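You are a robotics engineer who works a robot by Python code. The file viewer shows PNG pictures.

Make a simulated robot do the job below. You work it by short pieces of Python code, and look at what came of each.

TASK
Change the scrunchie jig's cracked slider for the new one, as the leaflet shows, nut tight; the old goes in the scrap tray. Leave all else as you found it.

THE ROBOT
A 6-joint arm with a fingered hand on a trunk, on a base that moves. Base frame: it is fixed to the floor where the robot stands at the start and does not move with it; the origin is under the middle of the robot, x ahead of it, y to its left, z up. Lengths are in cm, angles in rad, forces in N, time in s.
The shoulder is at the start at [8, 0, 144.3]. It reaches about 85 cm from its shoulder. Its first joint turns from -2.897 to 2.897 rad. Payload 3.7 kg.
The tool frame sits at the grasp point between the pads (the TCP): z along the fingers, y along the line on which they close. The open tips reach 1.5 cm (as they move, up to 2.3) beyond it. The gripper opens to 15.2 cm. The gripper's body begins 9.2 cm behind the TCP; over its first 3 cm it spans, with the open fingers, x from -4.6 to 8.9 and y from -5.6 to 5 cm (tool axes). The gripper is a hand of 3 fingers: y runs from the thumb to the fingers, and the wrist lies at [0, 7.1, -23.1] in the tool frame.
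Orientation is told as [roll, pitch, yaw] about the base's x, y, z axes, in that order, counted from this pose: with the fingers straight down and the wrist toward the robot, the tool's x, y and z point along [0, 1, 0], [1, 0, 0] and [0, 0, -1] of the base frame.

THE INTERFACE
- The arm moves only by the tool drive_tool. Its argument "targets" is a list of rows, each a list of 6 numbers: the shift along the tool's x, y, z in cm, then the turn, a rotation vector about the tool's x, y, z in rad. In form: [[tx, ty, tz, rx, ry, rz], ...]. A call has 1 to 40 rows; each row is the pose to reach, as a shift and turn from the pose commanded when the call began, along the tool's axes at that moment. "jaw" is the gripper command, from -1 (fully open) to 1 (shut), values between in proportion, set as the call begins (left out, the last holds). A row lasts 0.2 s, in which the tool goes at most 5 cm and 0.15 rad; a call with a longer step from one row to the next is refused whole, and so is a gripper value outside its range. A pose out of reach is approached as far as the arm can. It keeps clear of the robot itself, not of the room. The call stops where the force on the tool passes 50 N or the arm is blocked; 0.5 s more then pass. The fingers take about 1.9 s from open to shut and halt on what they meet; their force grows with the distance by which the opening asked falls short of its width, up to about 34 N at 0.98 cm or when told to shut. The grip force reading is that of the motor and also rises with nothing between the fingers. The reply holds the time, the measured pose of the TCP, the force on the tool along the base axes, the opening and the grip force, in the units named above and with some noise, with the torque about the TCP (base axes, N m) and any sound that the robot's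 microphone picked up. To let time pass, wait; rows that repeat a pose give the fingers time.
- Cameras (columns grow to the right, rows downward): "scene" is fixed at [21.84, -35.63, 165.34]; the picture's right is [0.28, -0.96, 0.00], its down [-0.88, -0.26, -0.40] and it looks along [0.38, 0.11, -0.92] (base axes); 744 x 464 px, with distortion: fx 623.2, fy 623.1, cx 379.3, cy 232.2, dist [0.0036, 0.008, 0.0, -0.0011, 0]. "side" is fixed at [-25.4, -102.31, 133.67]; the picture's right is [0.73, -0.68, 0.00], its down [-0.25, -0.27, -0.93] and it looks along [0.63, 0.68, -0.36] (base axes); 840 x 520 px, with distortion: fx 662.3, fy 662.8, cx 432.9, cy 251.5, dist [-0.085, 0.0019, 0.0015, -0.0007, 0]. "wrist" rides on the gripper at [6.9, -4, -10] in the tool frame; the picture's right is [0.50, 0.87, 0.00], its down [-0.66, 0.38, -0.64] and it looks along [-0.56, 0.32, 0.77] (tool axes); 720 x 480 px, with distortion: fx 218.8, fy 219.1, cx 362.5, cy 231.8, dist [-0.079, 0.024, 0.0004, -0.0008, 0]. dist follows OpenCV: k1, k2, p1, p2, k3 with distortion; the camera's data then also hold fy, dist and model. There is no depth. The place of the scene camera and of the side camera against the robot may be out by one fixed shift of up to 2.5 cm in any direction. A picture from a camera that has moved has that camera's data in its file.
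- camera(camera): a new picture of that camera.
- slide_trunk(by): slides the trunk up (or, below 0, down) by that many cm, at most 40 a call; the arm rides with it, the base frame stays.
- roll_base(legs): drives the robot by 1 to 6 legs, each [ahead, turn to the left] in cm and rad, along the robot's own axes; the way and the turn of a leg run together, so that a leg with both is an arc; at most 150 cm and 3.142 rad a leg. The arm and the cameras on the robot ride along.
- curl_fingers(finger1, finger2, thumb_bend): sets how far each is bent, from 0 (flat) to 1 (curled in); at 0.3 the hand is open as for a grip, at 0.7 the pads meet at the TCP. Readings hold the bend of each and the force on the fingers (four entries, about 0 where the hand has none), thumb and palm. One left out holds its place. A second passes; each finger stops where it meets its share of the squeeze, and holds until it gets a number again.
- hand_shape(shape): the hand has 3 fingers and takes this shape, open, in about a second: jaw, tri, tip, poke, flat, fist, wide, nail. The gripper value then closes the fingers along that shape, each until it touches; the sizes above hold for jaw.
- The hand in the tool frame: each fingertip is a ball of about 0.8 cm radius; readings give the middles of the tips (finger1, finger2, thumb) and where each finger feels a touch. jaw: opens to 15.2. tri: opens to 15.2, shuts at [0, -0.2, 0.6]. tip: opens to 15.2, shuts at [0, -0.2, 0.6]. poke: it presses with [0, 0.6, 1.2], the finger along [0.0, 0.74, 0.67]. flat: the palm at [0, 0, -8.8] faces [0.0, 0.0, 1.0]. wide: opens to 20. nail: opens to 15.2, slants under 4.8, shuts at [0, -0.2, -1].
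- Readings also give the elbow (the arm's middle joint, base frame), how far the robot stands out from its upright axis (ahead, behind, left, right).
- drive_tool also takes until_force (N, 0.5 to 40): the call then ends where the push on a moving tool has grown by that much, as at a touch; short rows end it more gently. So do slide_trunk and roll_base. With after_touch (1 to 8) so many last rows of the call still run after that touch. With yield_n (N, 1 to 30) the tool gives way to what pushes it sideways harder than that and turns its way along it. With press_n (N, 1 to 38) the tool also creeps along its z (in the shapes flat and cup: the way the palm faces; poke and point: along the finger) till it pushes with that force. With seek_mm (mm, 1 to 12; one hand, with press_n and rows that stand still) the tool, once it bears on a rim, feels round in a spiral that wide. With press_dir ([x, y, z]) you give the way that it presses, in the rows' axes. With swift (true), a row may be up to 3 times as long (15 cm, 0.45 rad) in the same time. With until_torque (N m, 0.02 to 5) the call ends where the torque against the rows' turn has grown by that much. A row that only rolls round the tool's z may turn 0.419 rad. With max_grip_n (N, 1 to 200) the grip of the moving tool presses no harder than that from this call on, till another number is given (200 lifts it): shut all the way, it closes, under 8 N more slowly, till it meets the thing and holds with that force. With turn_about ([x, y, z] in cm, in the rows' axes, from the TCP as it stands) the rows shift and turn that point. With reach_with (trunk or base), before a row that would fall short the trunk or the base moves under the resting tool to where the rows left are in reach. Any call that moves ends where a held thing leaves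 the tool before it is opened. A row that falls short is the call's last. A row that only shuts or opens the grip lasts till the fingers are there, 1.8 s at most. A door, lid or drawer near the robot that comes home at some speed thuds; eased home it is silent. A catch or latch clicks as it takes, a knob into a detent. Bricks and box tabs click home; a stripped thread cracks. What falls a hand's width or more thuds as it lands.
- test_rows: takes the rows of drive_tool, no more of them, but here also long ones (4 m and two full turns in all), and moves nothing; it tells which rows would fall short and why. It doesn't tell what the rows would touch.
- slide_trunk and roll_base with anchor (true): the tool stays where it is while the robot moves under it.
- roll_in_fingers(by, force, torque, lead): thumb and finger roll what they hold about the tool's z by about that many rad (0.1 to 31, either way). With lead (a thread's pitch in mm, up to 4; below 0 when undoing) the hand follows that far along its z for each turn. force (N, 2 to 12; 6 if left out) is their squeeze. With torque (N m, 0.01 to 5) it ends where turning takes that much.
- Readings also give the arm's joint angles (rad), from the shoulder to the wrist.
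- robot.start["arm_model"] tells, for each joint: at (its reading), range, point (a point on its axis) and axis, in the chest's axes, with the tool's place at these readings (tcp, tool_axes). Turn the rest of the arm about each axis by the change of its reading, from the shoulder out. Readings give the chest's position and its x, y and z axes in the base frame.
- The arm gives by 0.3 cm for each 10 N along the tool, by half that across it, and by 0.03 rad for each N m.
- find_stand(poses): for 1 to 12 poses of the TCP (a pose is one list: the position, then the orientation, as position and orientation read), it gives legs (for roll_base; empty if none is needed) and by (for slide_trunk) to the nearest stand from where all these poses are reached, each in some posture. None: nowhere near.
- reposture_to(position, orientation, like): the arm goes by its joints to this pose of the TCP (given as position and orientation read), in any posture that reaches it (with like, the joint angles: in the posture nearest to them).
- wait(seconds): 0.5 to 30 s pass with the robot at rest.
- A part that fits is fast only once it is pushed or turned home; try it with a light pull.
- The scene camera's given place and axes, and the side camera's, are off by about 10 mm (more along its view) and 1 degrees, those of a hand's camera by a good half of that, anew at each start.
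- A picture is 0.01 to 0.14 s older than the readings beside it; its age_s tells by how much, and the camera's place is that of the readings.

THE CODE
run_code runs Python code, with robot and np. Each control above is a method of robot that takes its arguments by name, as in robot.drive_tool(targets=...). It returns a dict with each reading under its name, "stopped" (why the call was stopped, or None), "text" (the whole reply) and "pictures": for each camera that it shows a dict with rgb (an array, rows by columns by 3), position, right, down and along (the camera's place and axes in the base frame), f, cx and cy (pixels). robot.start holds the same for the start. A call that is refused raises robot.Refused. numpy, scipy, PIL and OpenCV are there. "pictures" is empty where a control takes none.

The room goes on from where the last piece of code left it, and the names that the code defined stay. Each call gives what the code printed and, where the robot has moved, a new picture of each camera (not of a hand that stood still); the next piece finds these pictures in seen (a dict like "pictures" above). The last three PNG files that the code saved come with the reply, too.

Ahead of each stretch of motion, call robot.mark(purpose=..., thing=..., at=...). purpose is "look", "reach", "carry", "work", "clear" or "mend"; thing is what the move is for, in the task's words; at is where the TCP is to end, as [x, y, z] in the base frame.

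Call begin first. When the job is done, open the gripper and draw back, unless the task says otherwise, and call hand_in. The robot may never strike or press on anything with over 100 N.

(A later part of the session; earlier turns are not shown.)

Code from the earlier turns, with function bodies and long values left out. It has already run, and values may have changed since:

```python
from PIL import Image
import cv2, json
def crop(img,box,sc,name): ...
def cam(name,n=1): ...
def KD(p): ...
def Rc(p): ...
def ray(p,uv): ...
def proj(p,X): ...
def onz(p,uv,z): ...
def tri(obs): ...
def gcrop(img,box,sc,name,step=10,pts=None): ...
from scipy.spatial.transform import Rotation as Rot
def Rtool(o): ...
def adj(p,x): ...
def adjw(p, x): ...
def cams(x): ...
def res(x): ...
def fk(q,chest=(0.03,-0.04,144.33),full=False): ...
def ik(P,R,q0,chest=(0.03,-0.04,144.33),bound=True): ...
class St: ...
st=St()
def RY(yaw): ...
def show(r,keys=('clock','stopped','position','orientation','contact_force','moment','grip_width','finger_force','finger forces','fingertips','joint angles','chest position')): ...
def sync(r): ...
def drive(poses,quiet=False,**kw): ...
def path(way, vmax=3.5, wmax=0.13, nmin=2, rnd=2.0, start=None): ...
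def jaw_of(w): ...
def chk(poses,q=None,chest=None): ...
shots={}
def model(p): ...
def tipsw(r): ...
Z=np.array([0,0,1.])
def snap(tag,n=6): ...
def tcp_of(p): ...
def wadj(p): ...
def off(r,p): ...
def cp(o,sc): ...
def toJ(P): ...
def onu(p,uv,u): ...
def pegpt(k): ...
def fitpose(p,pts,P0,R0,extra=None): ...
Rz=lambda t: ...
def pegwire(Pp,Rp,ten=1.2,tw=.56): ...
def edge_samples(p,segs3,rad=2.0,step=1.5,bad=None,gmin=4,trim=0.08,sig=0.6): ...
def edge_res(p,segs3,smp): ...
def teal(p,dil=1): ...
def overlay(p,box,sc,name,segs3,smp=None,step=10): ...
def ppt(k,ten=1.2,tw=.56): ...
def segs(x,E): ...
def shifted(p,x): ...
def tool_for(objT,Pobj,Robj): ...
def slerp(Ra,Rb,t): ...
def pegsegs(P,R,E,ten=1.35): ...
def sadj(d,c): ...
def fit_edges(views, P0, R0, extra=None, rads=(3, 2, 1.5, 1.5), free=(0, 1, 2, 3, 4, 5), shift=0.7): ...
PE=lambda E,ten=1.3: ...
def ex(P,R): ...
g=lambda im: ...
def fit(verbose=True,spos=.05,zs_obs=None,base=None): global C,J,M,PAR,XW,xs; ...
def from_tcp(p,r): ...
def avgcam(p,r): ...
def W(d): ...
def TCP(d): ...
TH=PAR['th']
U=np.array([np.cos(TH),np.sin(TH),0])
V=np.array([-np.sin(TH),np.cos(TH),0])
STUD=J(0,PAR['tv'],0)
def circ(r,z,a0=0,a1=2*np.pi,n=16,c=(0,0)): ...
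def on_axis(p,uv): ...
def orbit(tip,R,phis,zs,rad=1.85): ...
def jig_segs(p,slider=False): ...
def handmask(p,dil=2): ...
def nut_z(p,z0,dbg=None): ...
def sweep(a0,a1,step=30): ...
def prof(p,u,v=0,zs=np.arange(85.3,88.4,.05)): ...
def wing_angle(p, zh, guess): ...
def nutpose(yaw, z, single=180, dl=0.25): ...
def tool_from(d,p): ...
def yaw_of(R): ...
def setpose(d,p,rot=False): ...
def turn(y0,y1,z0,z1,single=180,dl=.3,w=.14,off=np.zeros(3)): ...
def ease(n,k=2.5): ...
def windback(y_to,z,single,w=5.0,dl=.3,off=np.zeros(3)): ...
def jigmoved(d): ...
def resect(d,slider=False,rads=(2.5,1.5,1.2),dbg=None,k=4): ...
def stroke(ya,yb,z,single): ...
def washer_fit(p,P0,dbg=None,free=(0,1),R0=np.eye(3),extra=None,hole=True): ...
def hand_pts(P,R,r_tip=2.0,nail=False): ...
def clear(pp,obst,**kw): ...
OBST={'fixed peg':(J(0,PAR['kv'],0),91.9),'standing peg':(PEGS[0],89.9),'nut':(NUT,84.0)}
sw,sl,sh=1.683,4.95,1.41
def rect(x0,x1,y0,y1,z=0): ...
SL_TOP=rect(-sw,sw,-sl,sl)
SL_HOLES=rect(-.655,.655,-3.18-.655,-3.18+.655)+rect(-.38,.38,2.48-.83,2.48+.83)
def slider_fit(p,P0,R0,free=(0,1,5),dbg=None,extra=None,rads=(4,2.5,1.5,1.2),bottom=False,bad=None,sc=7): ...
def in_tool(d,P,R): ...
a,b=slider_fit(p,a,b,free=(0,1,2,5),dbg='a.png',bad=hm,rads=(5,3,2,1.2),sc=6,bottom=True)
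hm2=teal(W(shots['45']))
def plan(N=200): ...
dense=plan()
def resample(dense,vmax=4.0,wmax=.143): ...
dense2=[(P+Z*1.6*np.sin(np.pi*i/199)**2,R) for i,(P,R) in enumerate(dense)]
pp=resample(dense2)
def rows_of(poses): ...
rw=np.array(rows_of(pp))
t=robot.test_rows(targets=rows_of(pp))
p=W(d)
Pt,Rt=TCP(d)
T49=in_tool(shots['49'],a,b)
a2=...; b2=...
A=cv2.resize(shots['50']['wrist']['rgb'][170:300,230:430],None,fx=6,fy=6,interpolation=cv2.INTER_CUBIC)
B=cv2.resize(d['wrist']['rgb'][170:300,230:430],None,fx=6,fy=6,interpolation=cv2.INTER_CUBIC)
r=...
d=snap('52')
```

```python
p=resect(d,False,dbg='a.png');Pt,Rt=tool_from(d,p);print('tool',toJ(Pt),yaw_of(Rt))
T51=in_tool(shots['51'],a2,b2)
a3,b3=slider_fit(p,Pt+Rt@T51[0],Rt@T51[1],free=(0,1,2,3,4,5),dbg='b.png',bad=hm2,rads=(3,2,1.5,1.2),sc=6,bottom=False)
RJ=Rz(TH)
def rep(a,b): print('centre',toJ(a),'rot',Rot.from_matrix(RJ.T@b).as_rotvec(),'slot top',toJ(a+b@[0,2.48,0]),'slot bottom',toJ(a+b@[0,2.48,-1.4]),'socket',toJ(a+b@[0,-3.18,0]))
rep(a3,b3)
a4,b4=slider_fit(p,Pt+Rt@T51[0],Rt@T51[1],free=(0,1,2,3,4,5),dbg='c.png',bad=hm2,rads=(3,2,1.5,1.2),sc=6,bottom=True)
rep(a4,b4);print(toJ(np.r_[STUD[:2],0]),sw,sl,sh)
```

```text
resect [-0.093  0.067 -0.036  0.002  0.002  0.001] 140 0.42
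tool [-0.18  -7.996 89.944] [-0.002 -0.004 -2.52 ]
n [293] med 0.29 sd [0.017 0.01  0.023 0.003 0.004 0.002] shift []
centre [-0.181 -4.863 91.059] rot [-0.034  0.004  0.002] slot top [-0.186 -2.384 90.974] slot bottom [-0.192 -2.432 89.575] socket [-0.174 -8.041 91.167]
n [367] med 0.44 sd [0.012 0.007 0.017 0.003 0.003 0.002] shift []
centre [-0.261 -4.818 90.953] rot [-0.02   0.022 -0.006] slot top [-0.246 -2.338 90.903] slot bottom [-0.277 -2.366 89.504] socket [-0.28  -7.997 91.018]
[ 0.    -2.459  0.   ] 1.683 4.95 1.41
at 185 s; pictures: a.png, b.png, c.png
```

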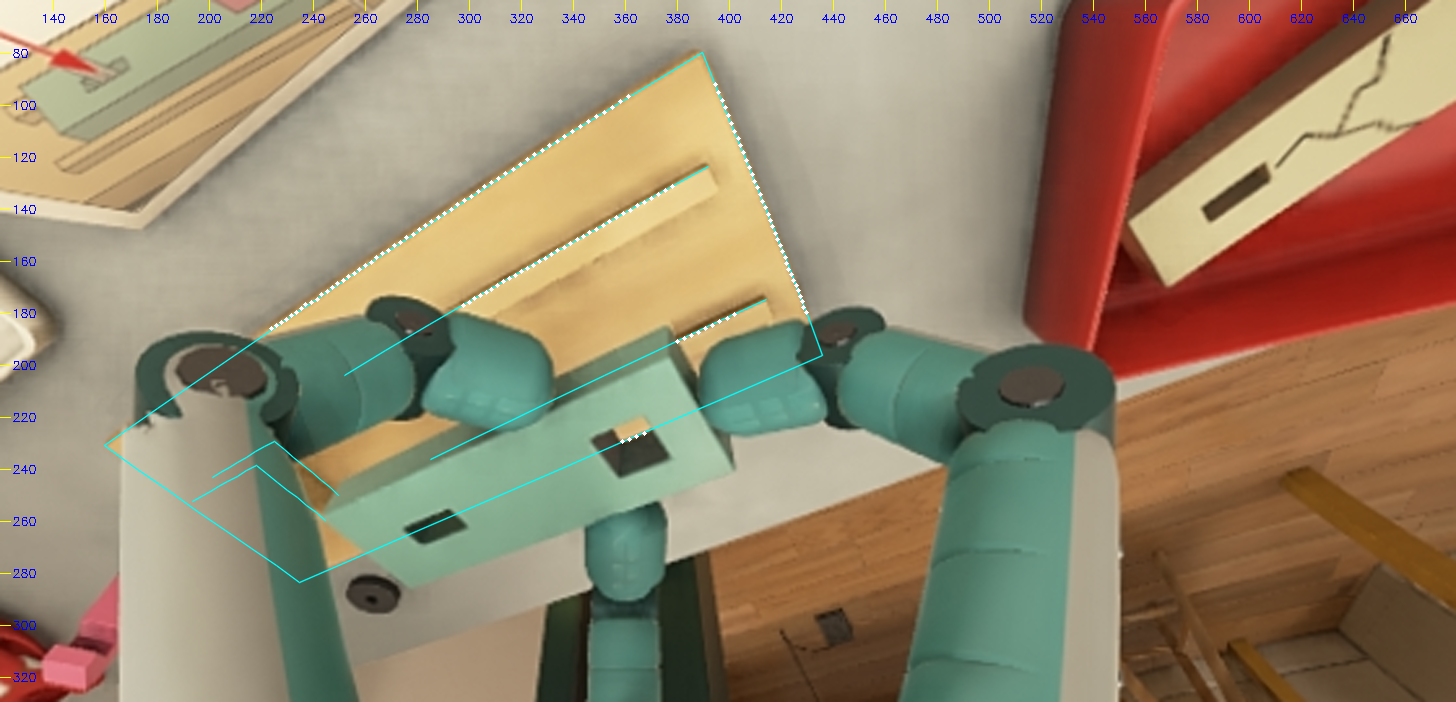

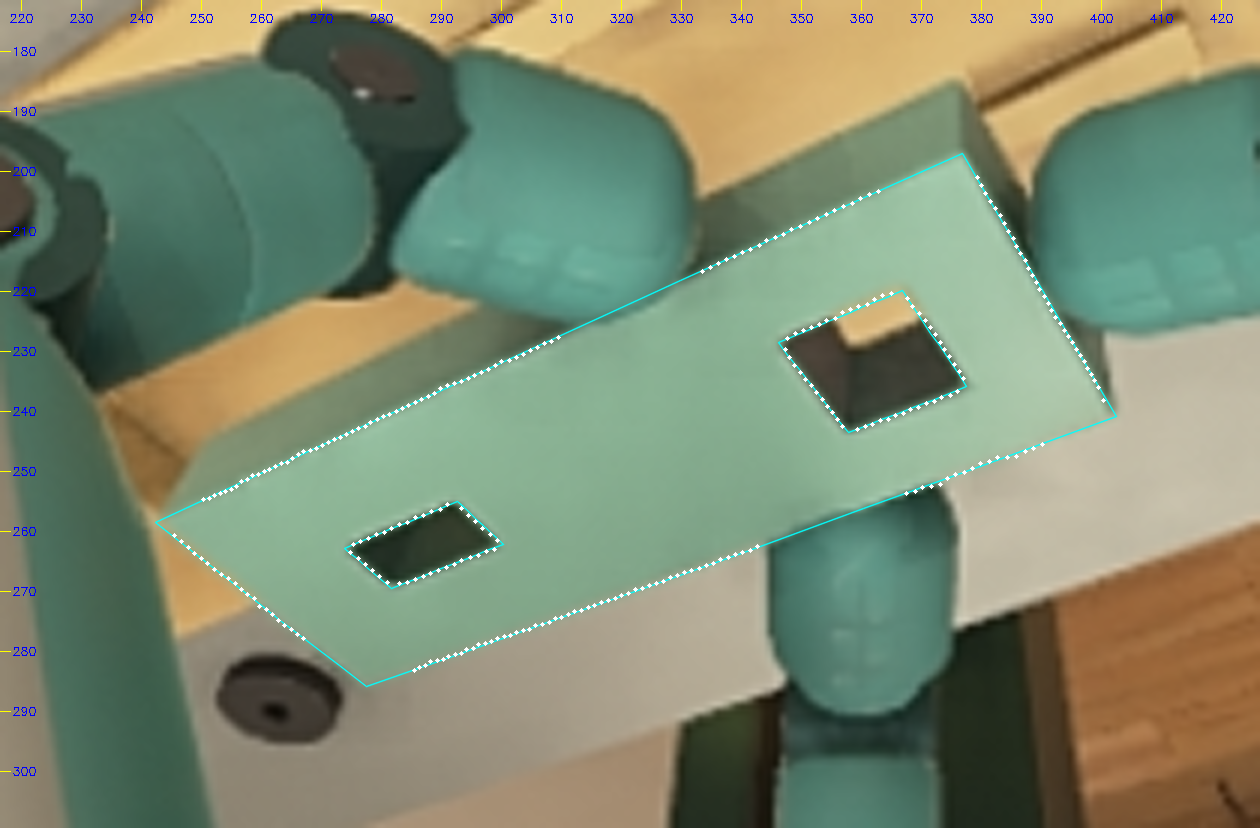

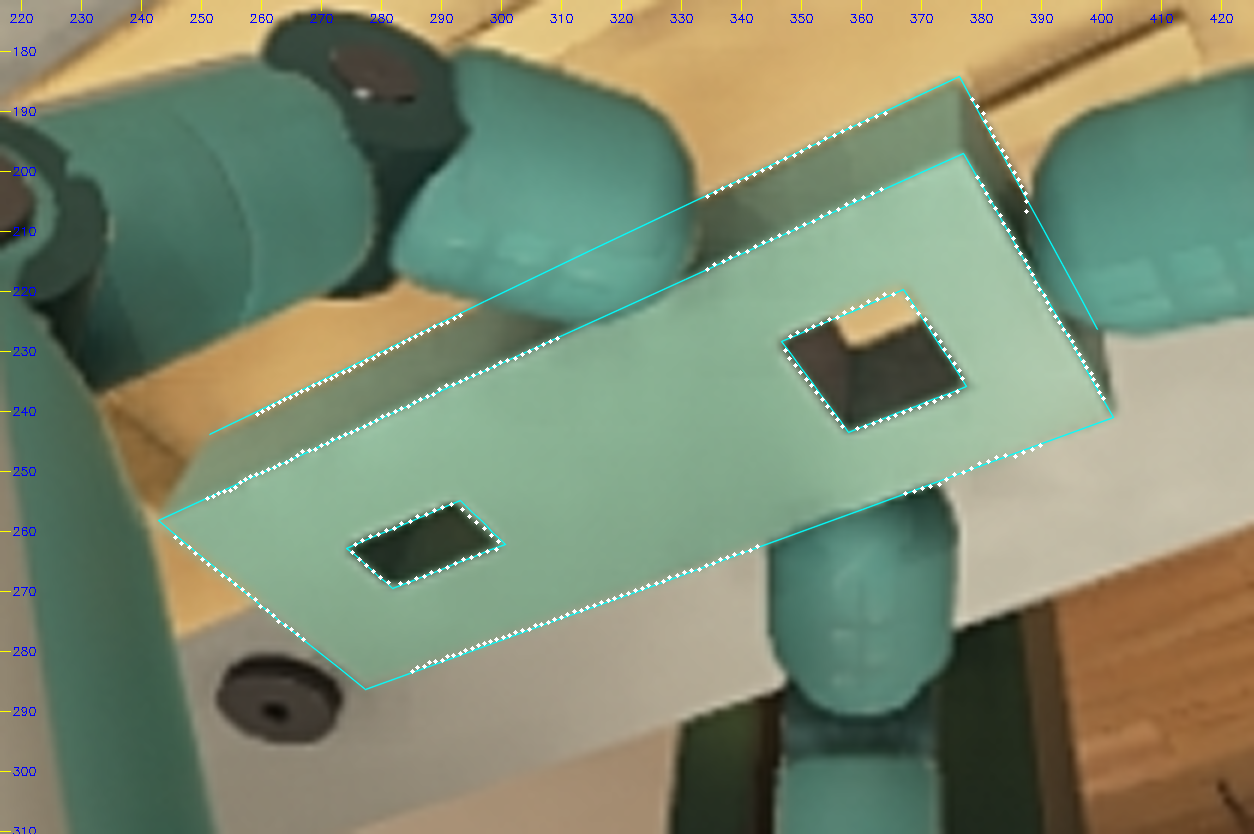

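```python
def move_obj(Pc,Rc_,Pg,Rg):
    # tool command that takes an object now at (Pc,Rc_) to (Pg,Rg)
    dR=Rg@Rc_.T; return Pg+dR@(Pt-Pc)+(st.P-Pt), dR@st.R
am=a3*.65+a4*.35;bm=slerp(b3,b4,.35)
Pg,Rg=move_obj(am,bm,J(0,-4.95,88.55),RJ)
print(toJ(Pg),yaw_of(Rg))
P0,R0=st.P,st.R
r=drive([(P0+(Pg-P0)*[w,w,z],slerp(R0,Rg,w)) for w,z in((.5,.2),(1,.55),(1,.85),(1,1))])
d=snap('53')
def look(d,T,tag=True):
    global Pt,Rt
    p=resect(d,False,dbg=None);Pt,Rt=tool_from(d,p);print('tool',toJ(Pt),yaw_of(Rt))
    A=slider_fit(p,Pt+Rt@T[0],Rt@T[1],free=(0,1,2,3,4,5),dbg='a.png',bad=hm2,rads=(3,2,1.5,1.2),sc=6,bottom=False);rep(*A)
    B=slider_fit(p,Pt+Rt@T[0],Rt@T[1],free=(0,1,2,3,4,5),dbg=None,bad=hm2,rads=(3,2,1.5,1.2),sc=6,bottom=True);rep(*B)
    am=A[0]*.65+B[0]*.35;bm=slerp(A[1],B[1],.35)
    ps=sadj(d,'side');overlay(ps,(390,225,480,300),13,'b.png',[(am+bm@x,am+bm@y) for x,y in SL_TOP+SL_HOLES]+[(J(0,-2.46,84.1),J(0,-2.46,86.8))])
    return am,bm
T52=(Rt.T@(am-Pt),Rt.T@bm)
am,bm=look(d,T52)
```

```text
[ 0.222 -8.02  87.437] [-0.02   0.024 -2.526]
clock=186.8; stopped=None; position=[47.03, -24.81, 87.42]; orientation=[-0.021, 0.021, -2.521]; contact_force=[1.0, -0.1, 0.6]; moment=[0.0, 0.0, 0.01]; grip_width=3.84; finger_force=3.9; finger forces=[0.6, 3.9, 0.0, 0.1, 4.0, 0.1]; fingertips=[[2.31, 1.3, -1.05], [-2.43, 1.39, -0.97], [0.06, -2.72, -1.08]]; joint angles=[0.731, 0.468, 0.0, 1.042, 0.716, -1.398, 1.71]; chest position=[-0.03, -0.12, 144.42]
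  >> ['touch: [[1.6, 0.87, -0.92], [-2.08, 0.81, -0.68], [-0.42, -2.24, -0.54]]', "joints allow a turn about the tool's z of: [1.047, -0.873]"]
resect [-0.09  -0.024 -0.006 -0.     0.002  0.001] 99 0.32
tool [ 0.144 -8.037 87.396] [-0.023  0.018 -2.519]
n [302] med 0.31 sd [0.016 0.01  0.022 0.003 0.004 0.002] shift []
centre [ 0.108 -4.929 88.598] rot [-0.002 -0.007  0.002] slot top [ 0.104 -2.449 88.593] slot bottom [ 0.114 -2.452 87.193] socket [ 0.112 -8.109 88.605]
n [375] med 0.45 sd [0.012 0.007 0.017 0.002 0.003 0.002] shift []
centre [ 0.056 -4.9   88.531] rot [ 0.006  0.004 -0.003] slot top [ 0.065 -2.421 88.546] slot bottom [ 0.059 -2.412 87.146] socket [ 0.044 -8.08  88.512]
at 187 s; pictures: scene, wrist, side, a.png, b.png
```

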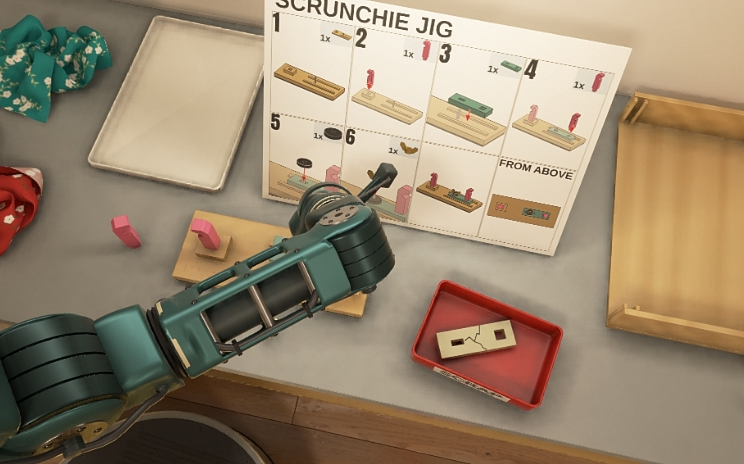

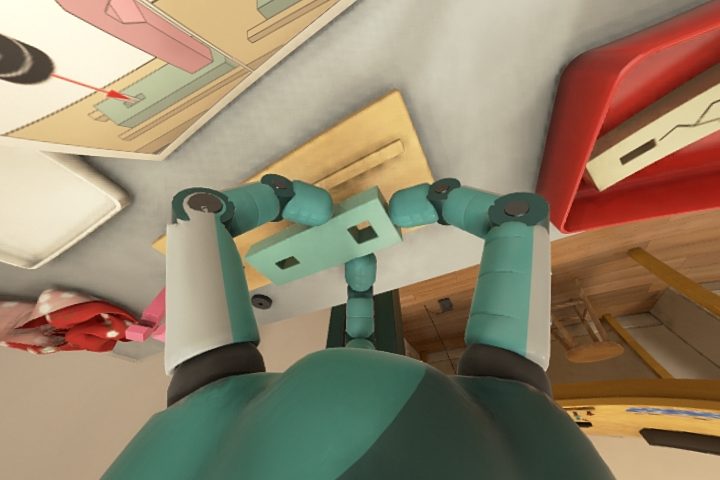

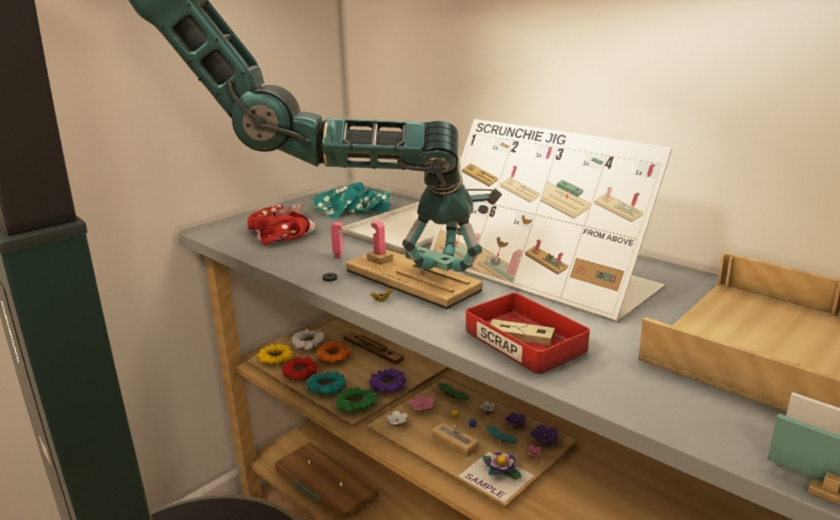

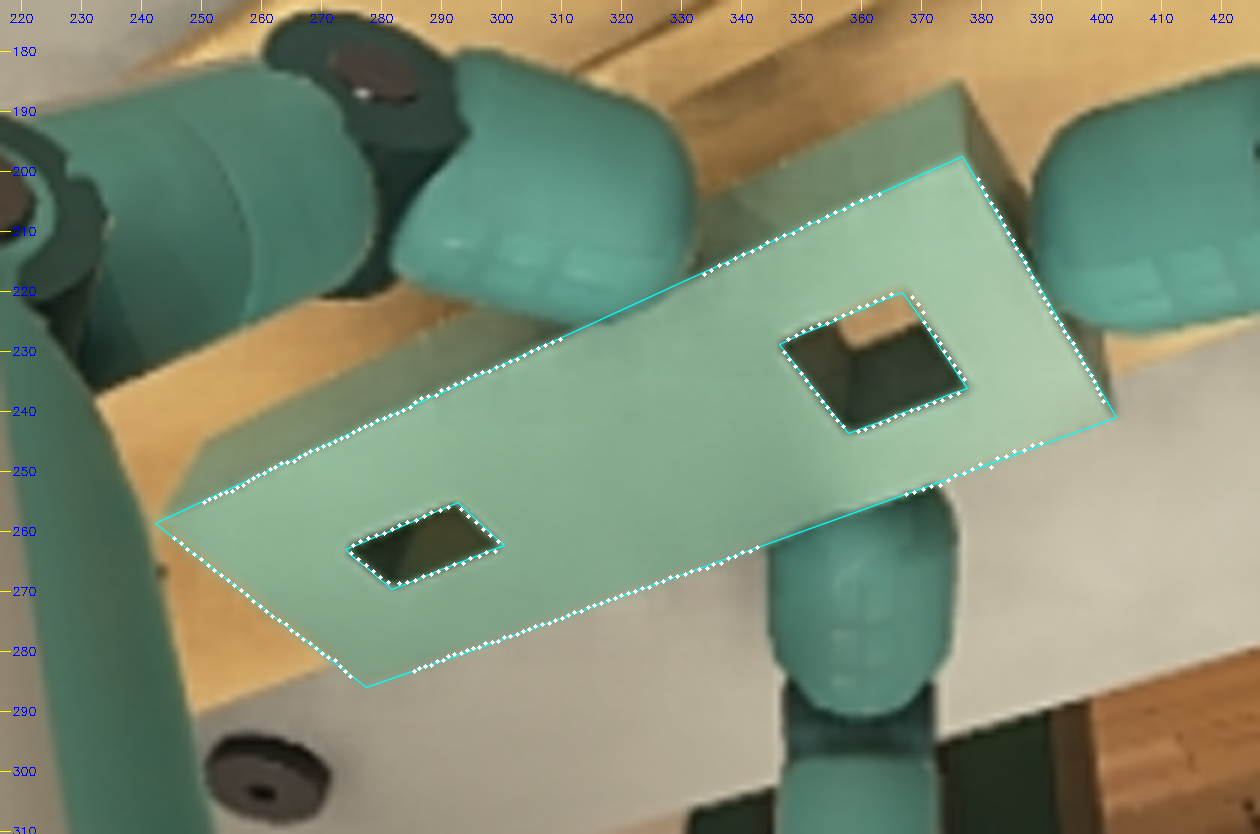

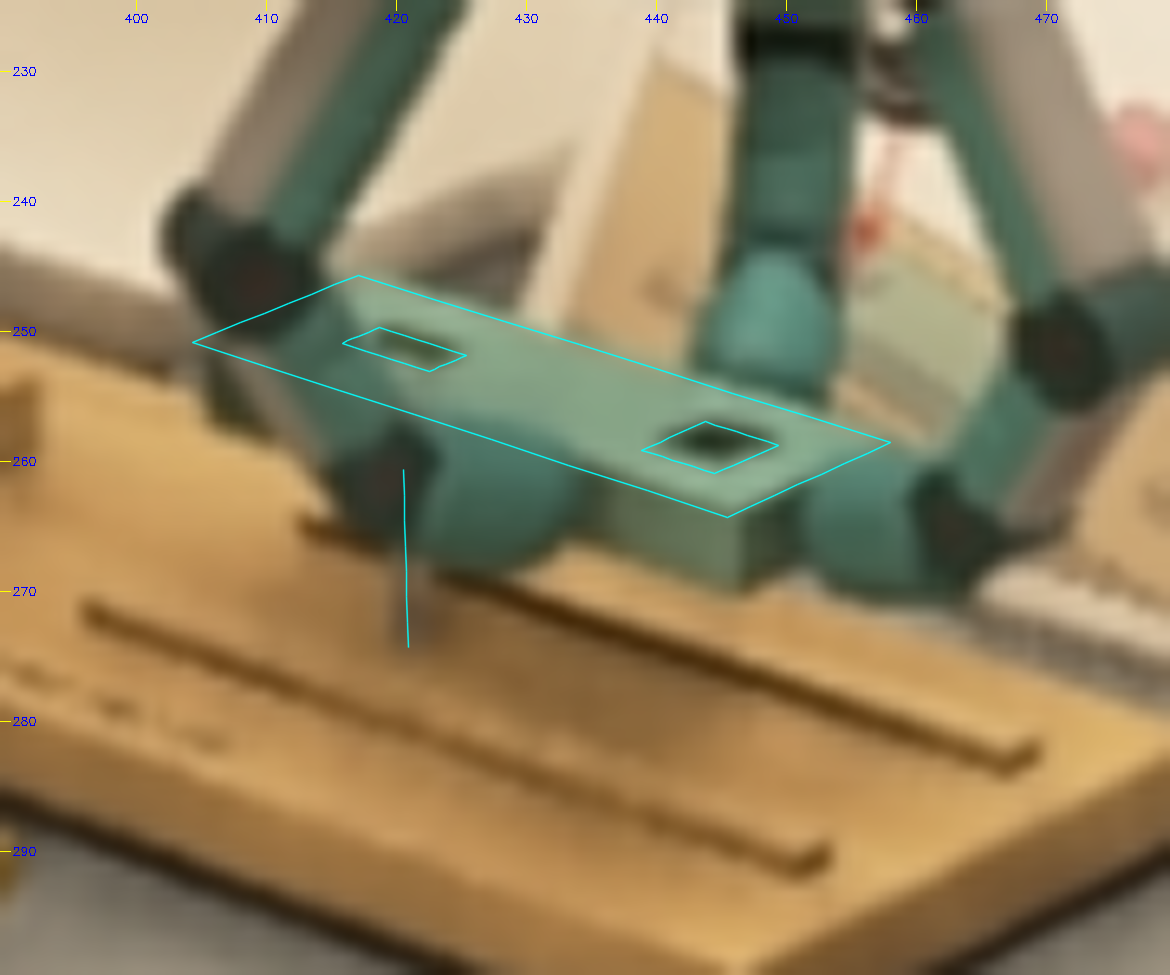

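```python
T53=(Rt.T@(am-Pt),Rt.T@bm)
P0,R0=st.P.copy(),st.R
pp=[(P0-0.11*U-0.02*V-z*Z,R0) for z in (.1,.4,.7,1.0)]
r=drive(pp,until_force=2)
d=snap('54');am,bm=look(d,T53)
```

```text
clock=188.1; stopped=None; position=[46.81, -24.92, 86.28]; orientation=[-0.021, 0.021, -2.521]; contact_force=[-0.4, -0.6, -0.2]; moment=[0.01, 0.01, 0.01]; grip_width=3.77; finger_force=4.0; finger forces=[1.0, 4.0, 0.1, 0.1, 4.0, 0.0]; fingertips=[[2.31, 1.3, -1.05], [-2.43, 1.39, -0.97], [0.06, -2.72, -1.08]]; joint angles=[0.735, 0.476, 0.0, 0.984, 0.723, -1.363, 1.676]; chest position=[-0.04, -0.12, 144.42]
  >> ['touch: [[1.57, 0.93, -0.93], [-2.12, 0.79, -0.79], [-0.42, -2.18, -0.55]]', "joints allow a turn about the tool's z of: [1.047, -0.698]"]
resect [-0.072 -0.031  0.005 -0.     0.001  0.001] 104 0.36
tool [ 0.052 -8.107 86.309] [-0.023  0.019 -2.519]
n [302] med 0.33 sd [0.016 0.01  0.022 0.003 0.004 0.002] shift []
centre [ 0.002 -4.999 87.502] rot [ 0.013 -0.021 -0.001] slot top [ 0.004 -2.52  87.534] slot bottom [ 0.033 -2.502 86.134] socket [-0.    -8.179 87.461]
n [375] med 0.45 sd [0.012 0.007 0.017 0.002 0.003 0.002] shift []
centre [-0.044 -4.978 87.448] rot [ 0.019 -0.007 -0.004] slot top [-0.035 -2.498 87.496] slot bottom [-0.024 -2.472 86.097] socket [-0.055 -8.157 87.386]
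at 188 s; pictures: scene, wrist, side, a.png, b.png
```

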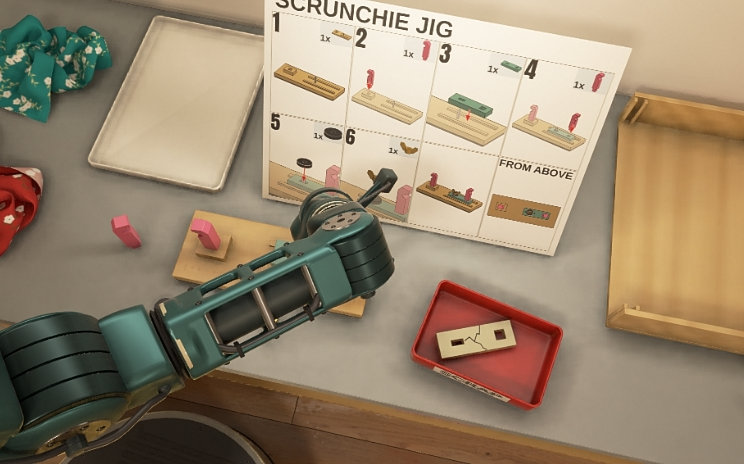

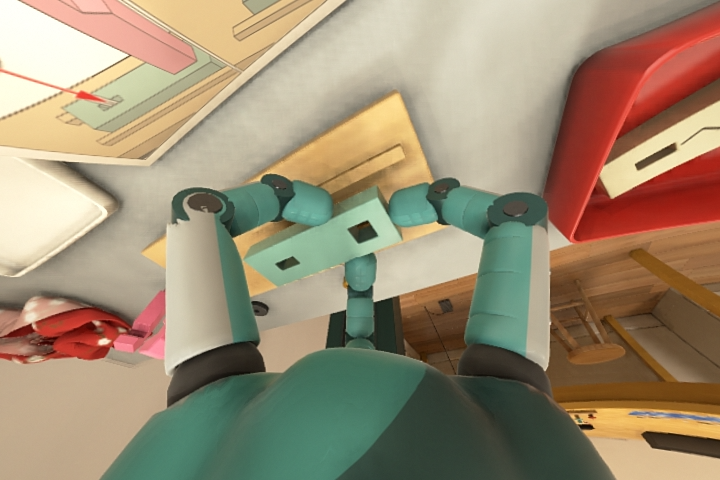

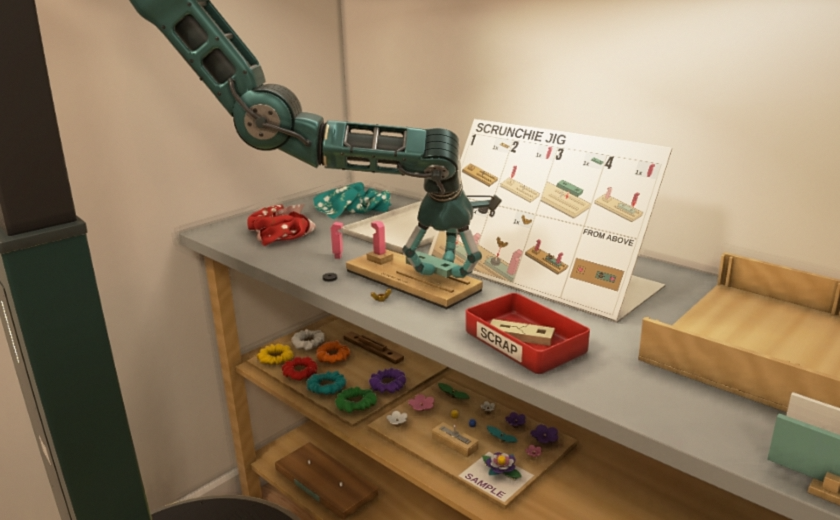

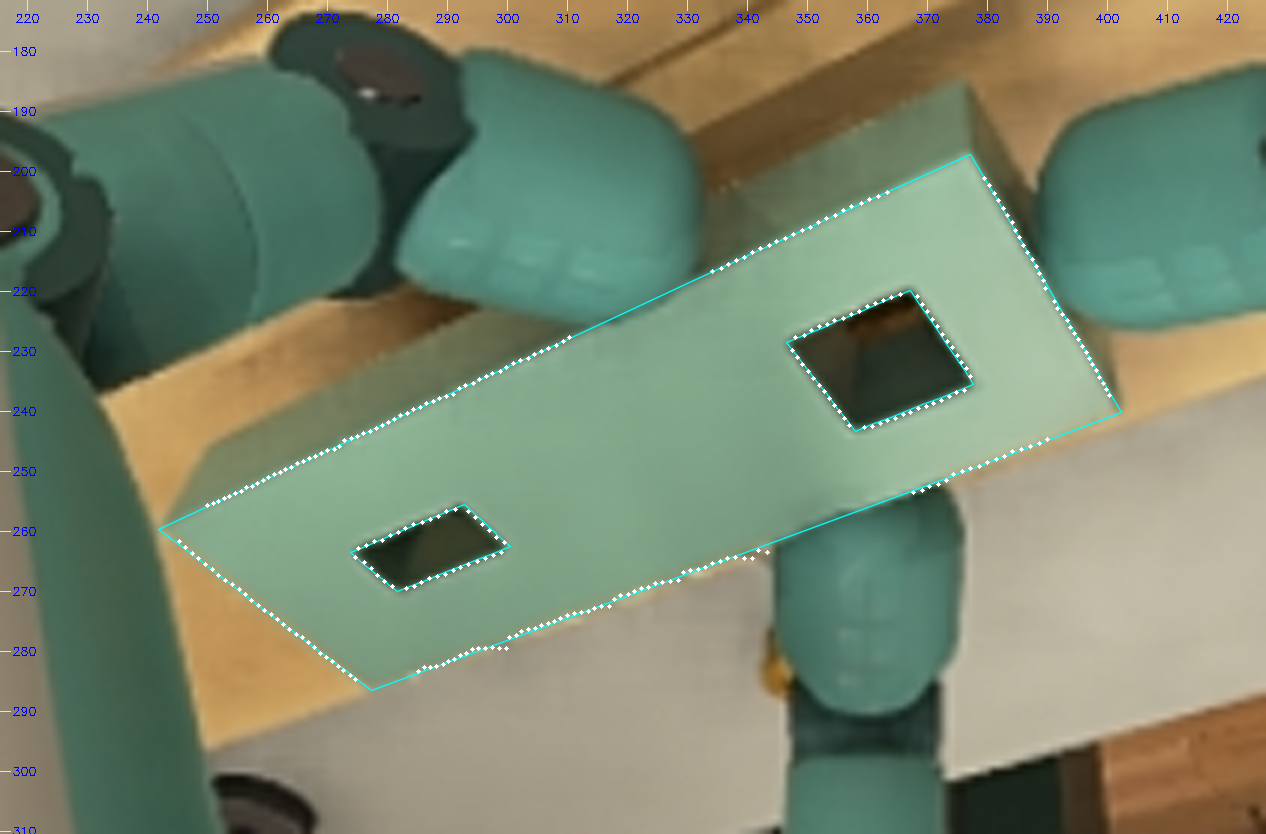

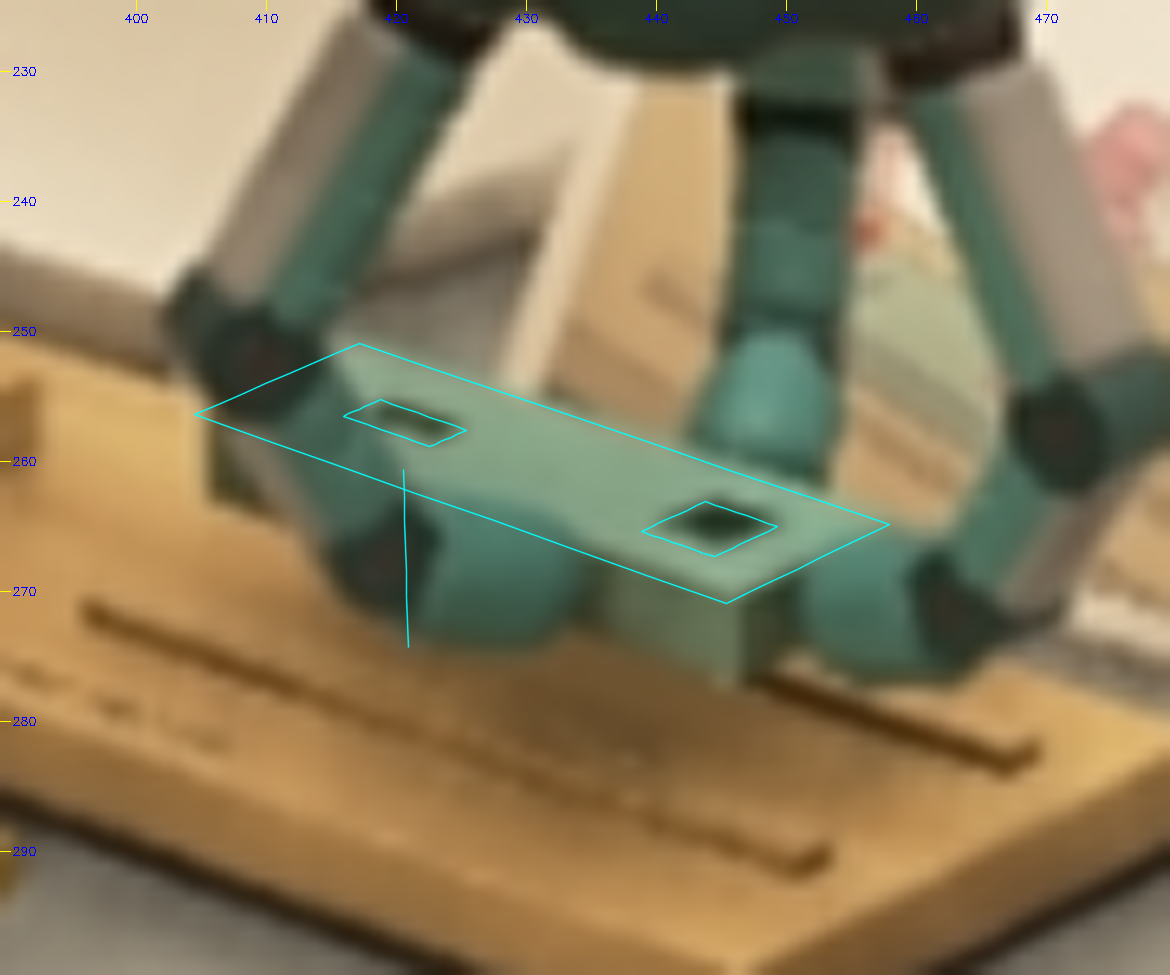

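```python
T54=(Rt.T@(am-Pt),Rt.T@bm)
P0,R0=st.P.copy(),st.R
pp=[(P0+0.02*V-z*Z,R0) for z in (.4,.8,1.2,1.5,1.75,2.0,2.15)]
r=drive(pp,until_force=2)
d=snap('55');am,bm=look(d,T54)
```

```text
clock=189.9; stopped=stopped in row 7: the force on the tool changed by as much as was asked; the commanded pose now lies on the row's line, as far along as the tool got; position=[46.9, -25.0, 84.71]; orientation=[-0.021, 0.021, -2.52]; contact_force=[0.0, 0.6, 0.2]; moment=[0.01, 0.0, 0.02]; grip_width=3.81; finger_force=4.3; finger forces=[0.6, 4.0, 0.0, 0.0, 4.1, 0.0]; fingertips=[[2.31, 1.3, -1.05], [-2.43, 1.39, -0.97], [0.06, -2.72, -1.08]]; joint angles=[0.735, 0.499, 0.0, 0.88, 0.737, -1.304, 1.618]; chest position=[-0.04, -0.11, 144.42]
  >> ['touch: [[1.6, 0.91, -0.98], [-2.01, 0.8, -0.87], [-0.42, -2.22, -0.47]]', "joints allow a turn about the tool's z of: [1.047, -0.524]", "stopped in row 7: the force on the tool changed by as much as was asked; the commanded pose now lies on the row's line, as far along as the tool got"]
resect [-0.087  0.014 -0.005  0.     0.002  0.001] 128 0.46
tool [ 0.098 -8.169 84.717] [-0.024  0.02  -2.518]
n [303] med 0.32 sd [0.016 0.01  0.021 0.003 0.003 0.002] shift []
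centre [ 0.02  -5.053 85.982] rot [ 0.001 -0.027  0.007] slot top [ 0.002 -2.573 85.984] slot bottom [ 0.04  -2.572 84.585] socket [ 0.042 -8.233 85.98 ]
n [376] med 0.44 sd [0.012 0.008 0.016 0.002 0.003 0.002] shift []
centre [ 0.028 -5.059 85.992] rot [-0.    -0.029  0.005] slot top [ 0.016 -2.579 85.992] slot bottom [ 0.056 -2.579 84.593] socket [ 0.044 -8.238 85.992]
at 190 s; pictures: scene, wrist, side, a.png, b.png
```

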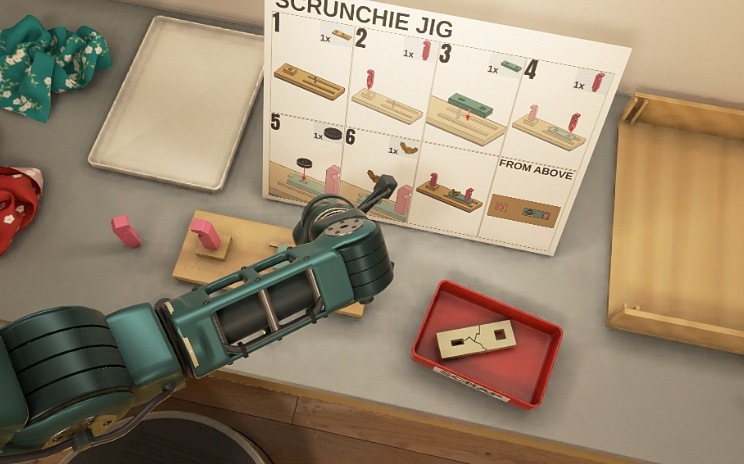

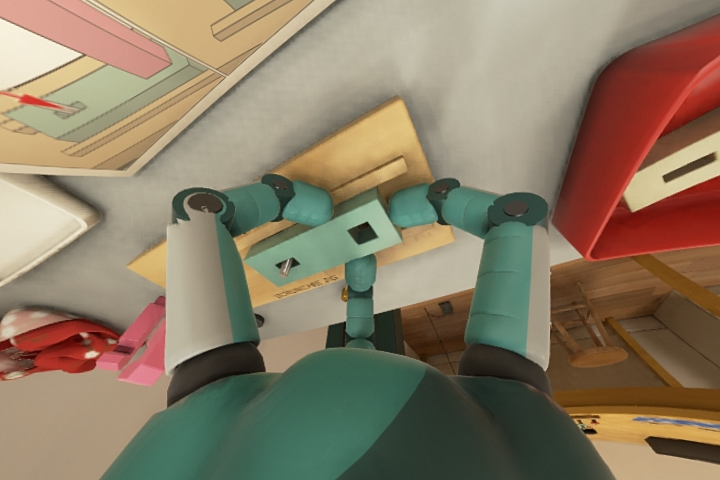

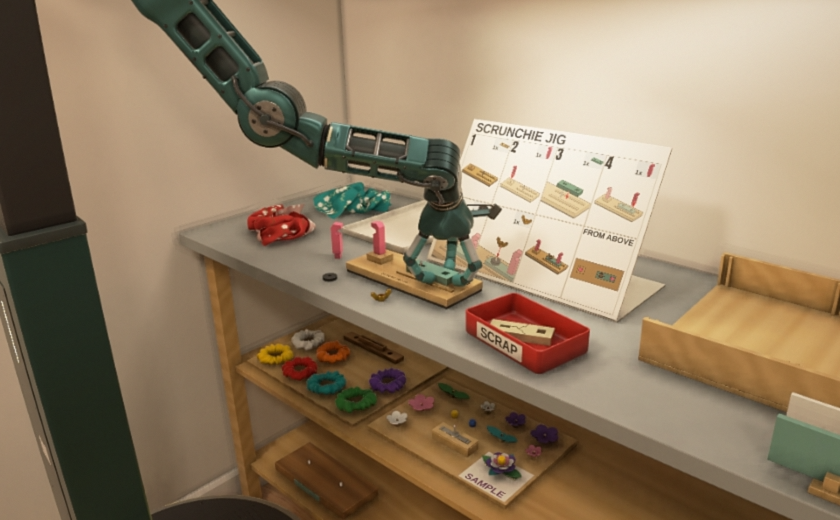

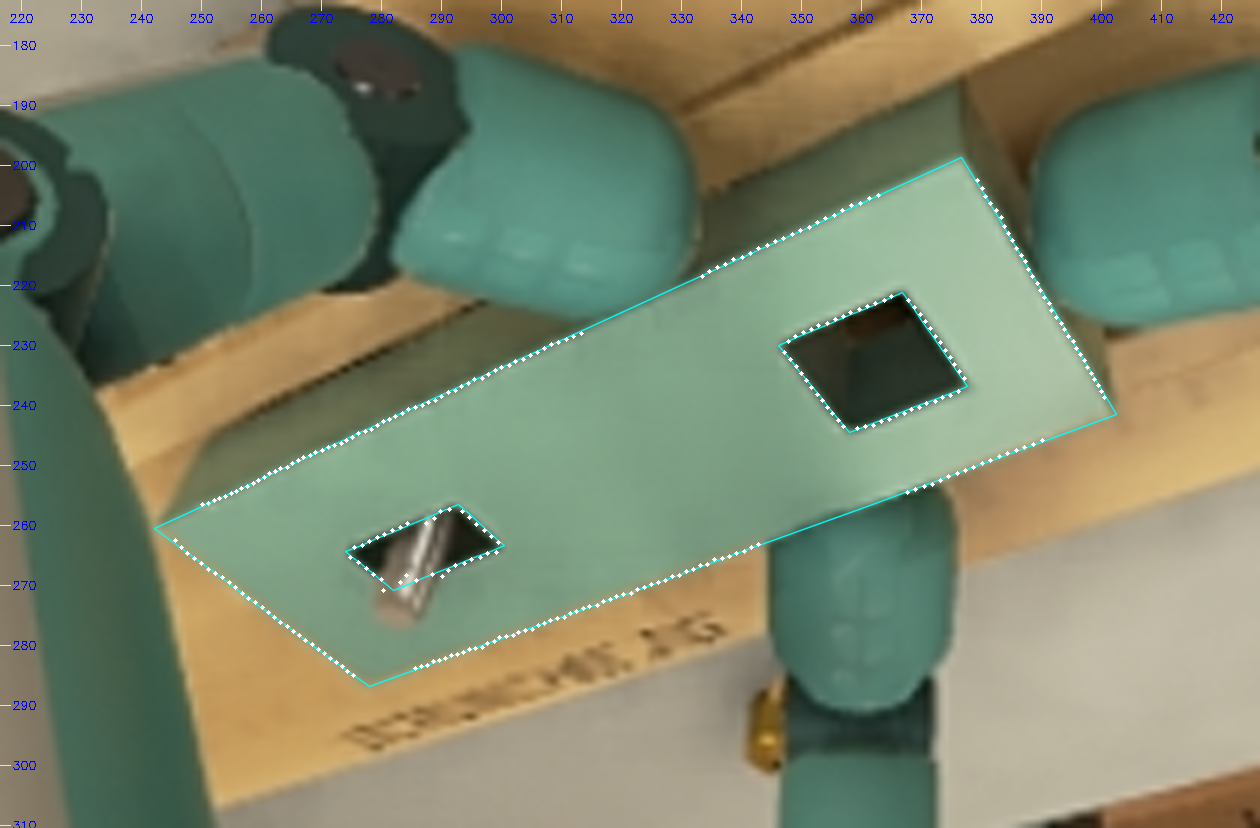

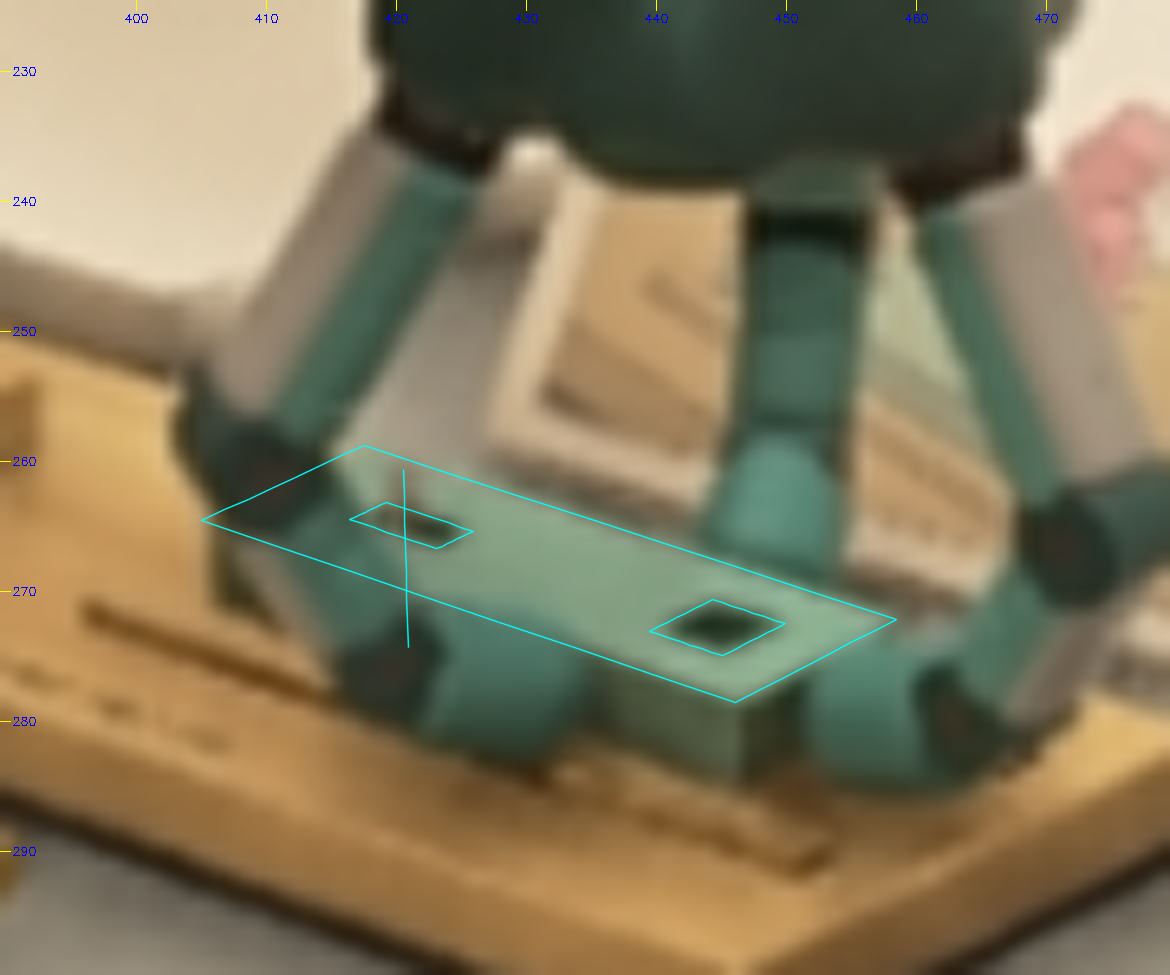

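```python
P0=st.P.copy();st.R=R0
r=drive([(P0+0.06*V-0.03*U-0.2*Z,R0)])
robot.mark(purpose='clear',thing='new slider',at=[float(x) for x in st.P+4*Z])
r=drive([(st.P,R0)],jaw=jaw_of(4.5))
d=snap('56');am,bm=look(d,(Rt.T@(J(0,-5,85.55)-(Pt-.2*Z)),Rt.T@RJ))
```

```text
clock=190.7; stopped=None; position=[46.82, -24.87, 84.63]; orientation=[-0.022, 0.024, -2.522]; contact_force=[0.2, -0.6, 2.0]; moment=[0.05, -0.02, 0.02]; grip_width=3.81; finger_force=5.1; finger forces=[0.6, 4.9, 0.0, 0.0, 5.0, 0.1]; fingertips=[[2.31, 1.3, -1.05], [-2.43, 1.39, -0.97], [0.01, -2.67, -1.12]]; joint angles=[0.735, 0.497, 0.0, 0.878, 0.738, -1.3, 1.616]; chest position=[-0.07, -0.1, 144.42]
  >> ['touch: [[1.6, 0.92, -1.02], [-2.13, 0.86, -0.91], [-0.46, -2.14, -0.41]]', "joints allow a turn about the tool's z of: [1.047, -0.524]"]
clock=191.9; stopped=None; position=[46.79, -24.9, 84.58]; orientation=[-0.025, 0.02, -2.518]; contact_force=[-0.5, -0.1, 0.3]; moment=[0.05, 0.02, 0.01]; grip_width=4.37; finger_force=0.0; finger forces=[0.0, 0.4, 0.0, 0.1, 0.0, 0.1]; fingertips=[[2.48, 1.45, -1.01], [-2.7, 1.56, -1.02], [0.05, -3.13, -0.98]]; joint angles=[0.735, 0.499, 0.0, 0.871, 0.737, -1.297, 1.613]; chest position=[-0.05, -0.11, 144.42]
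  >> ['mean force: [0.27, 0.15, 1.0]', 'touch: [-, [-1.95, 1.75, -0.14], -]', "joints allow a turn about the tool's z of: [1.047, -0.524]"]
resect [-0.069 -0.033  0.006 -0.     0.002  0.   ] 134 0.45
tool [ 0.039 -8.081 84.502] [-0.026  0.018 -2.518]
n [303] med 0.24 sd [0.017 0.01  0.022 0.002 0.003 0.002] shift []
centre [-0.072 -4.909 85.805] rot [-0.003 -0.124  0.025] slot top [-0.132 -2.429 85.795] slot bottom [ 0.04  -2.431 84.406] socket [ 0.005 -8.088 85.818]
n [378] med 0.34 sd [0.013 0.008 0.017 0.002 0.003 0.002] shift []
centre [-0.076 -4.902 85.796] rot [-0.001 -0.124  0.021] slot top [-0.128 -2.422 85.79 ] slot bottom [ 0.045 -2.422 84.401] socket [-0.009 -8.081 85.804]
at 192 s; pictures: scene, wrist, side, a.png, b.png
```

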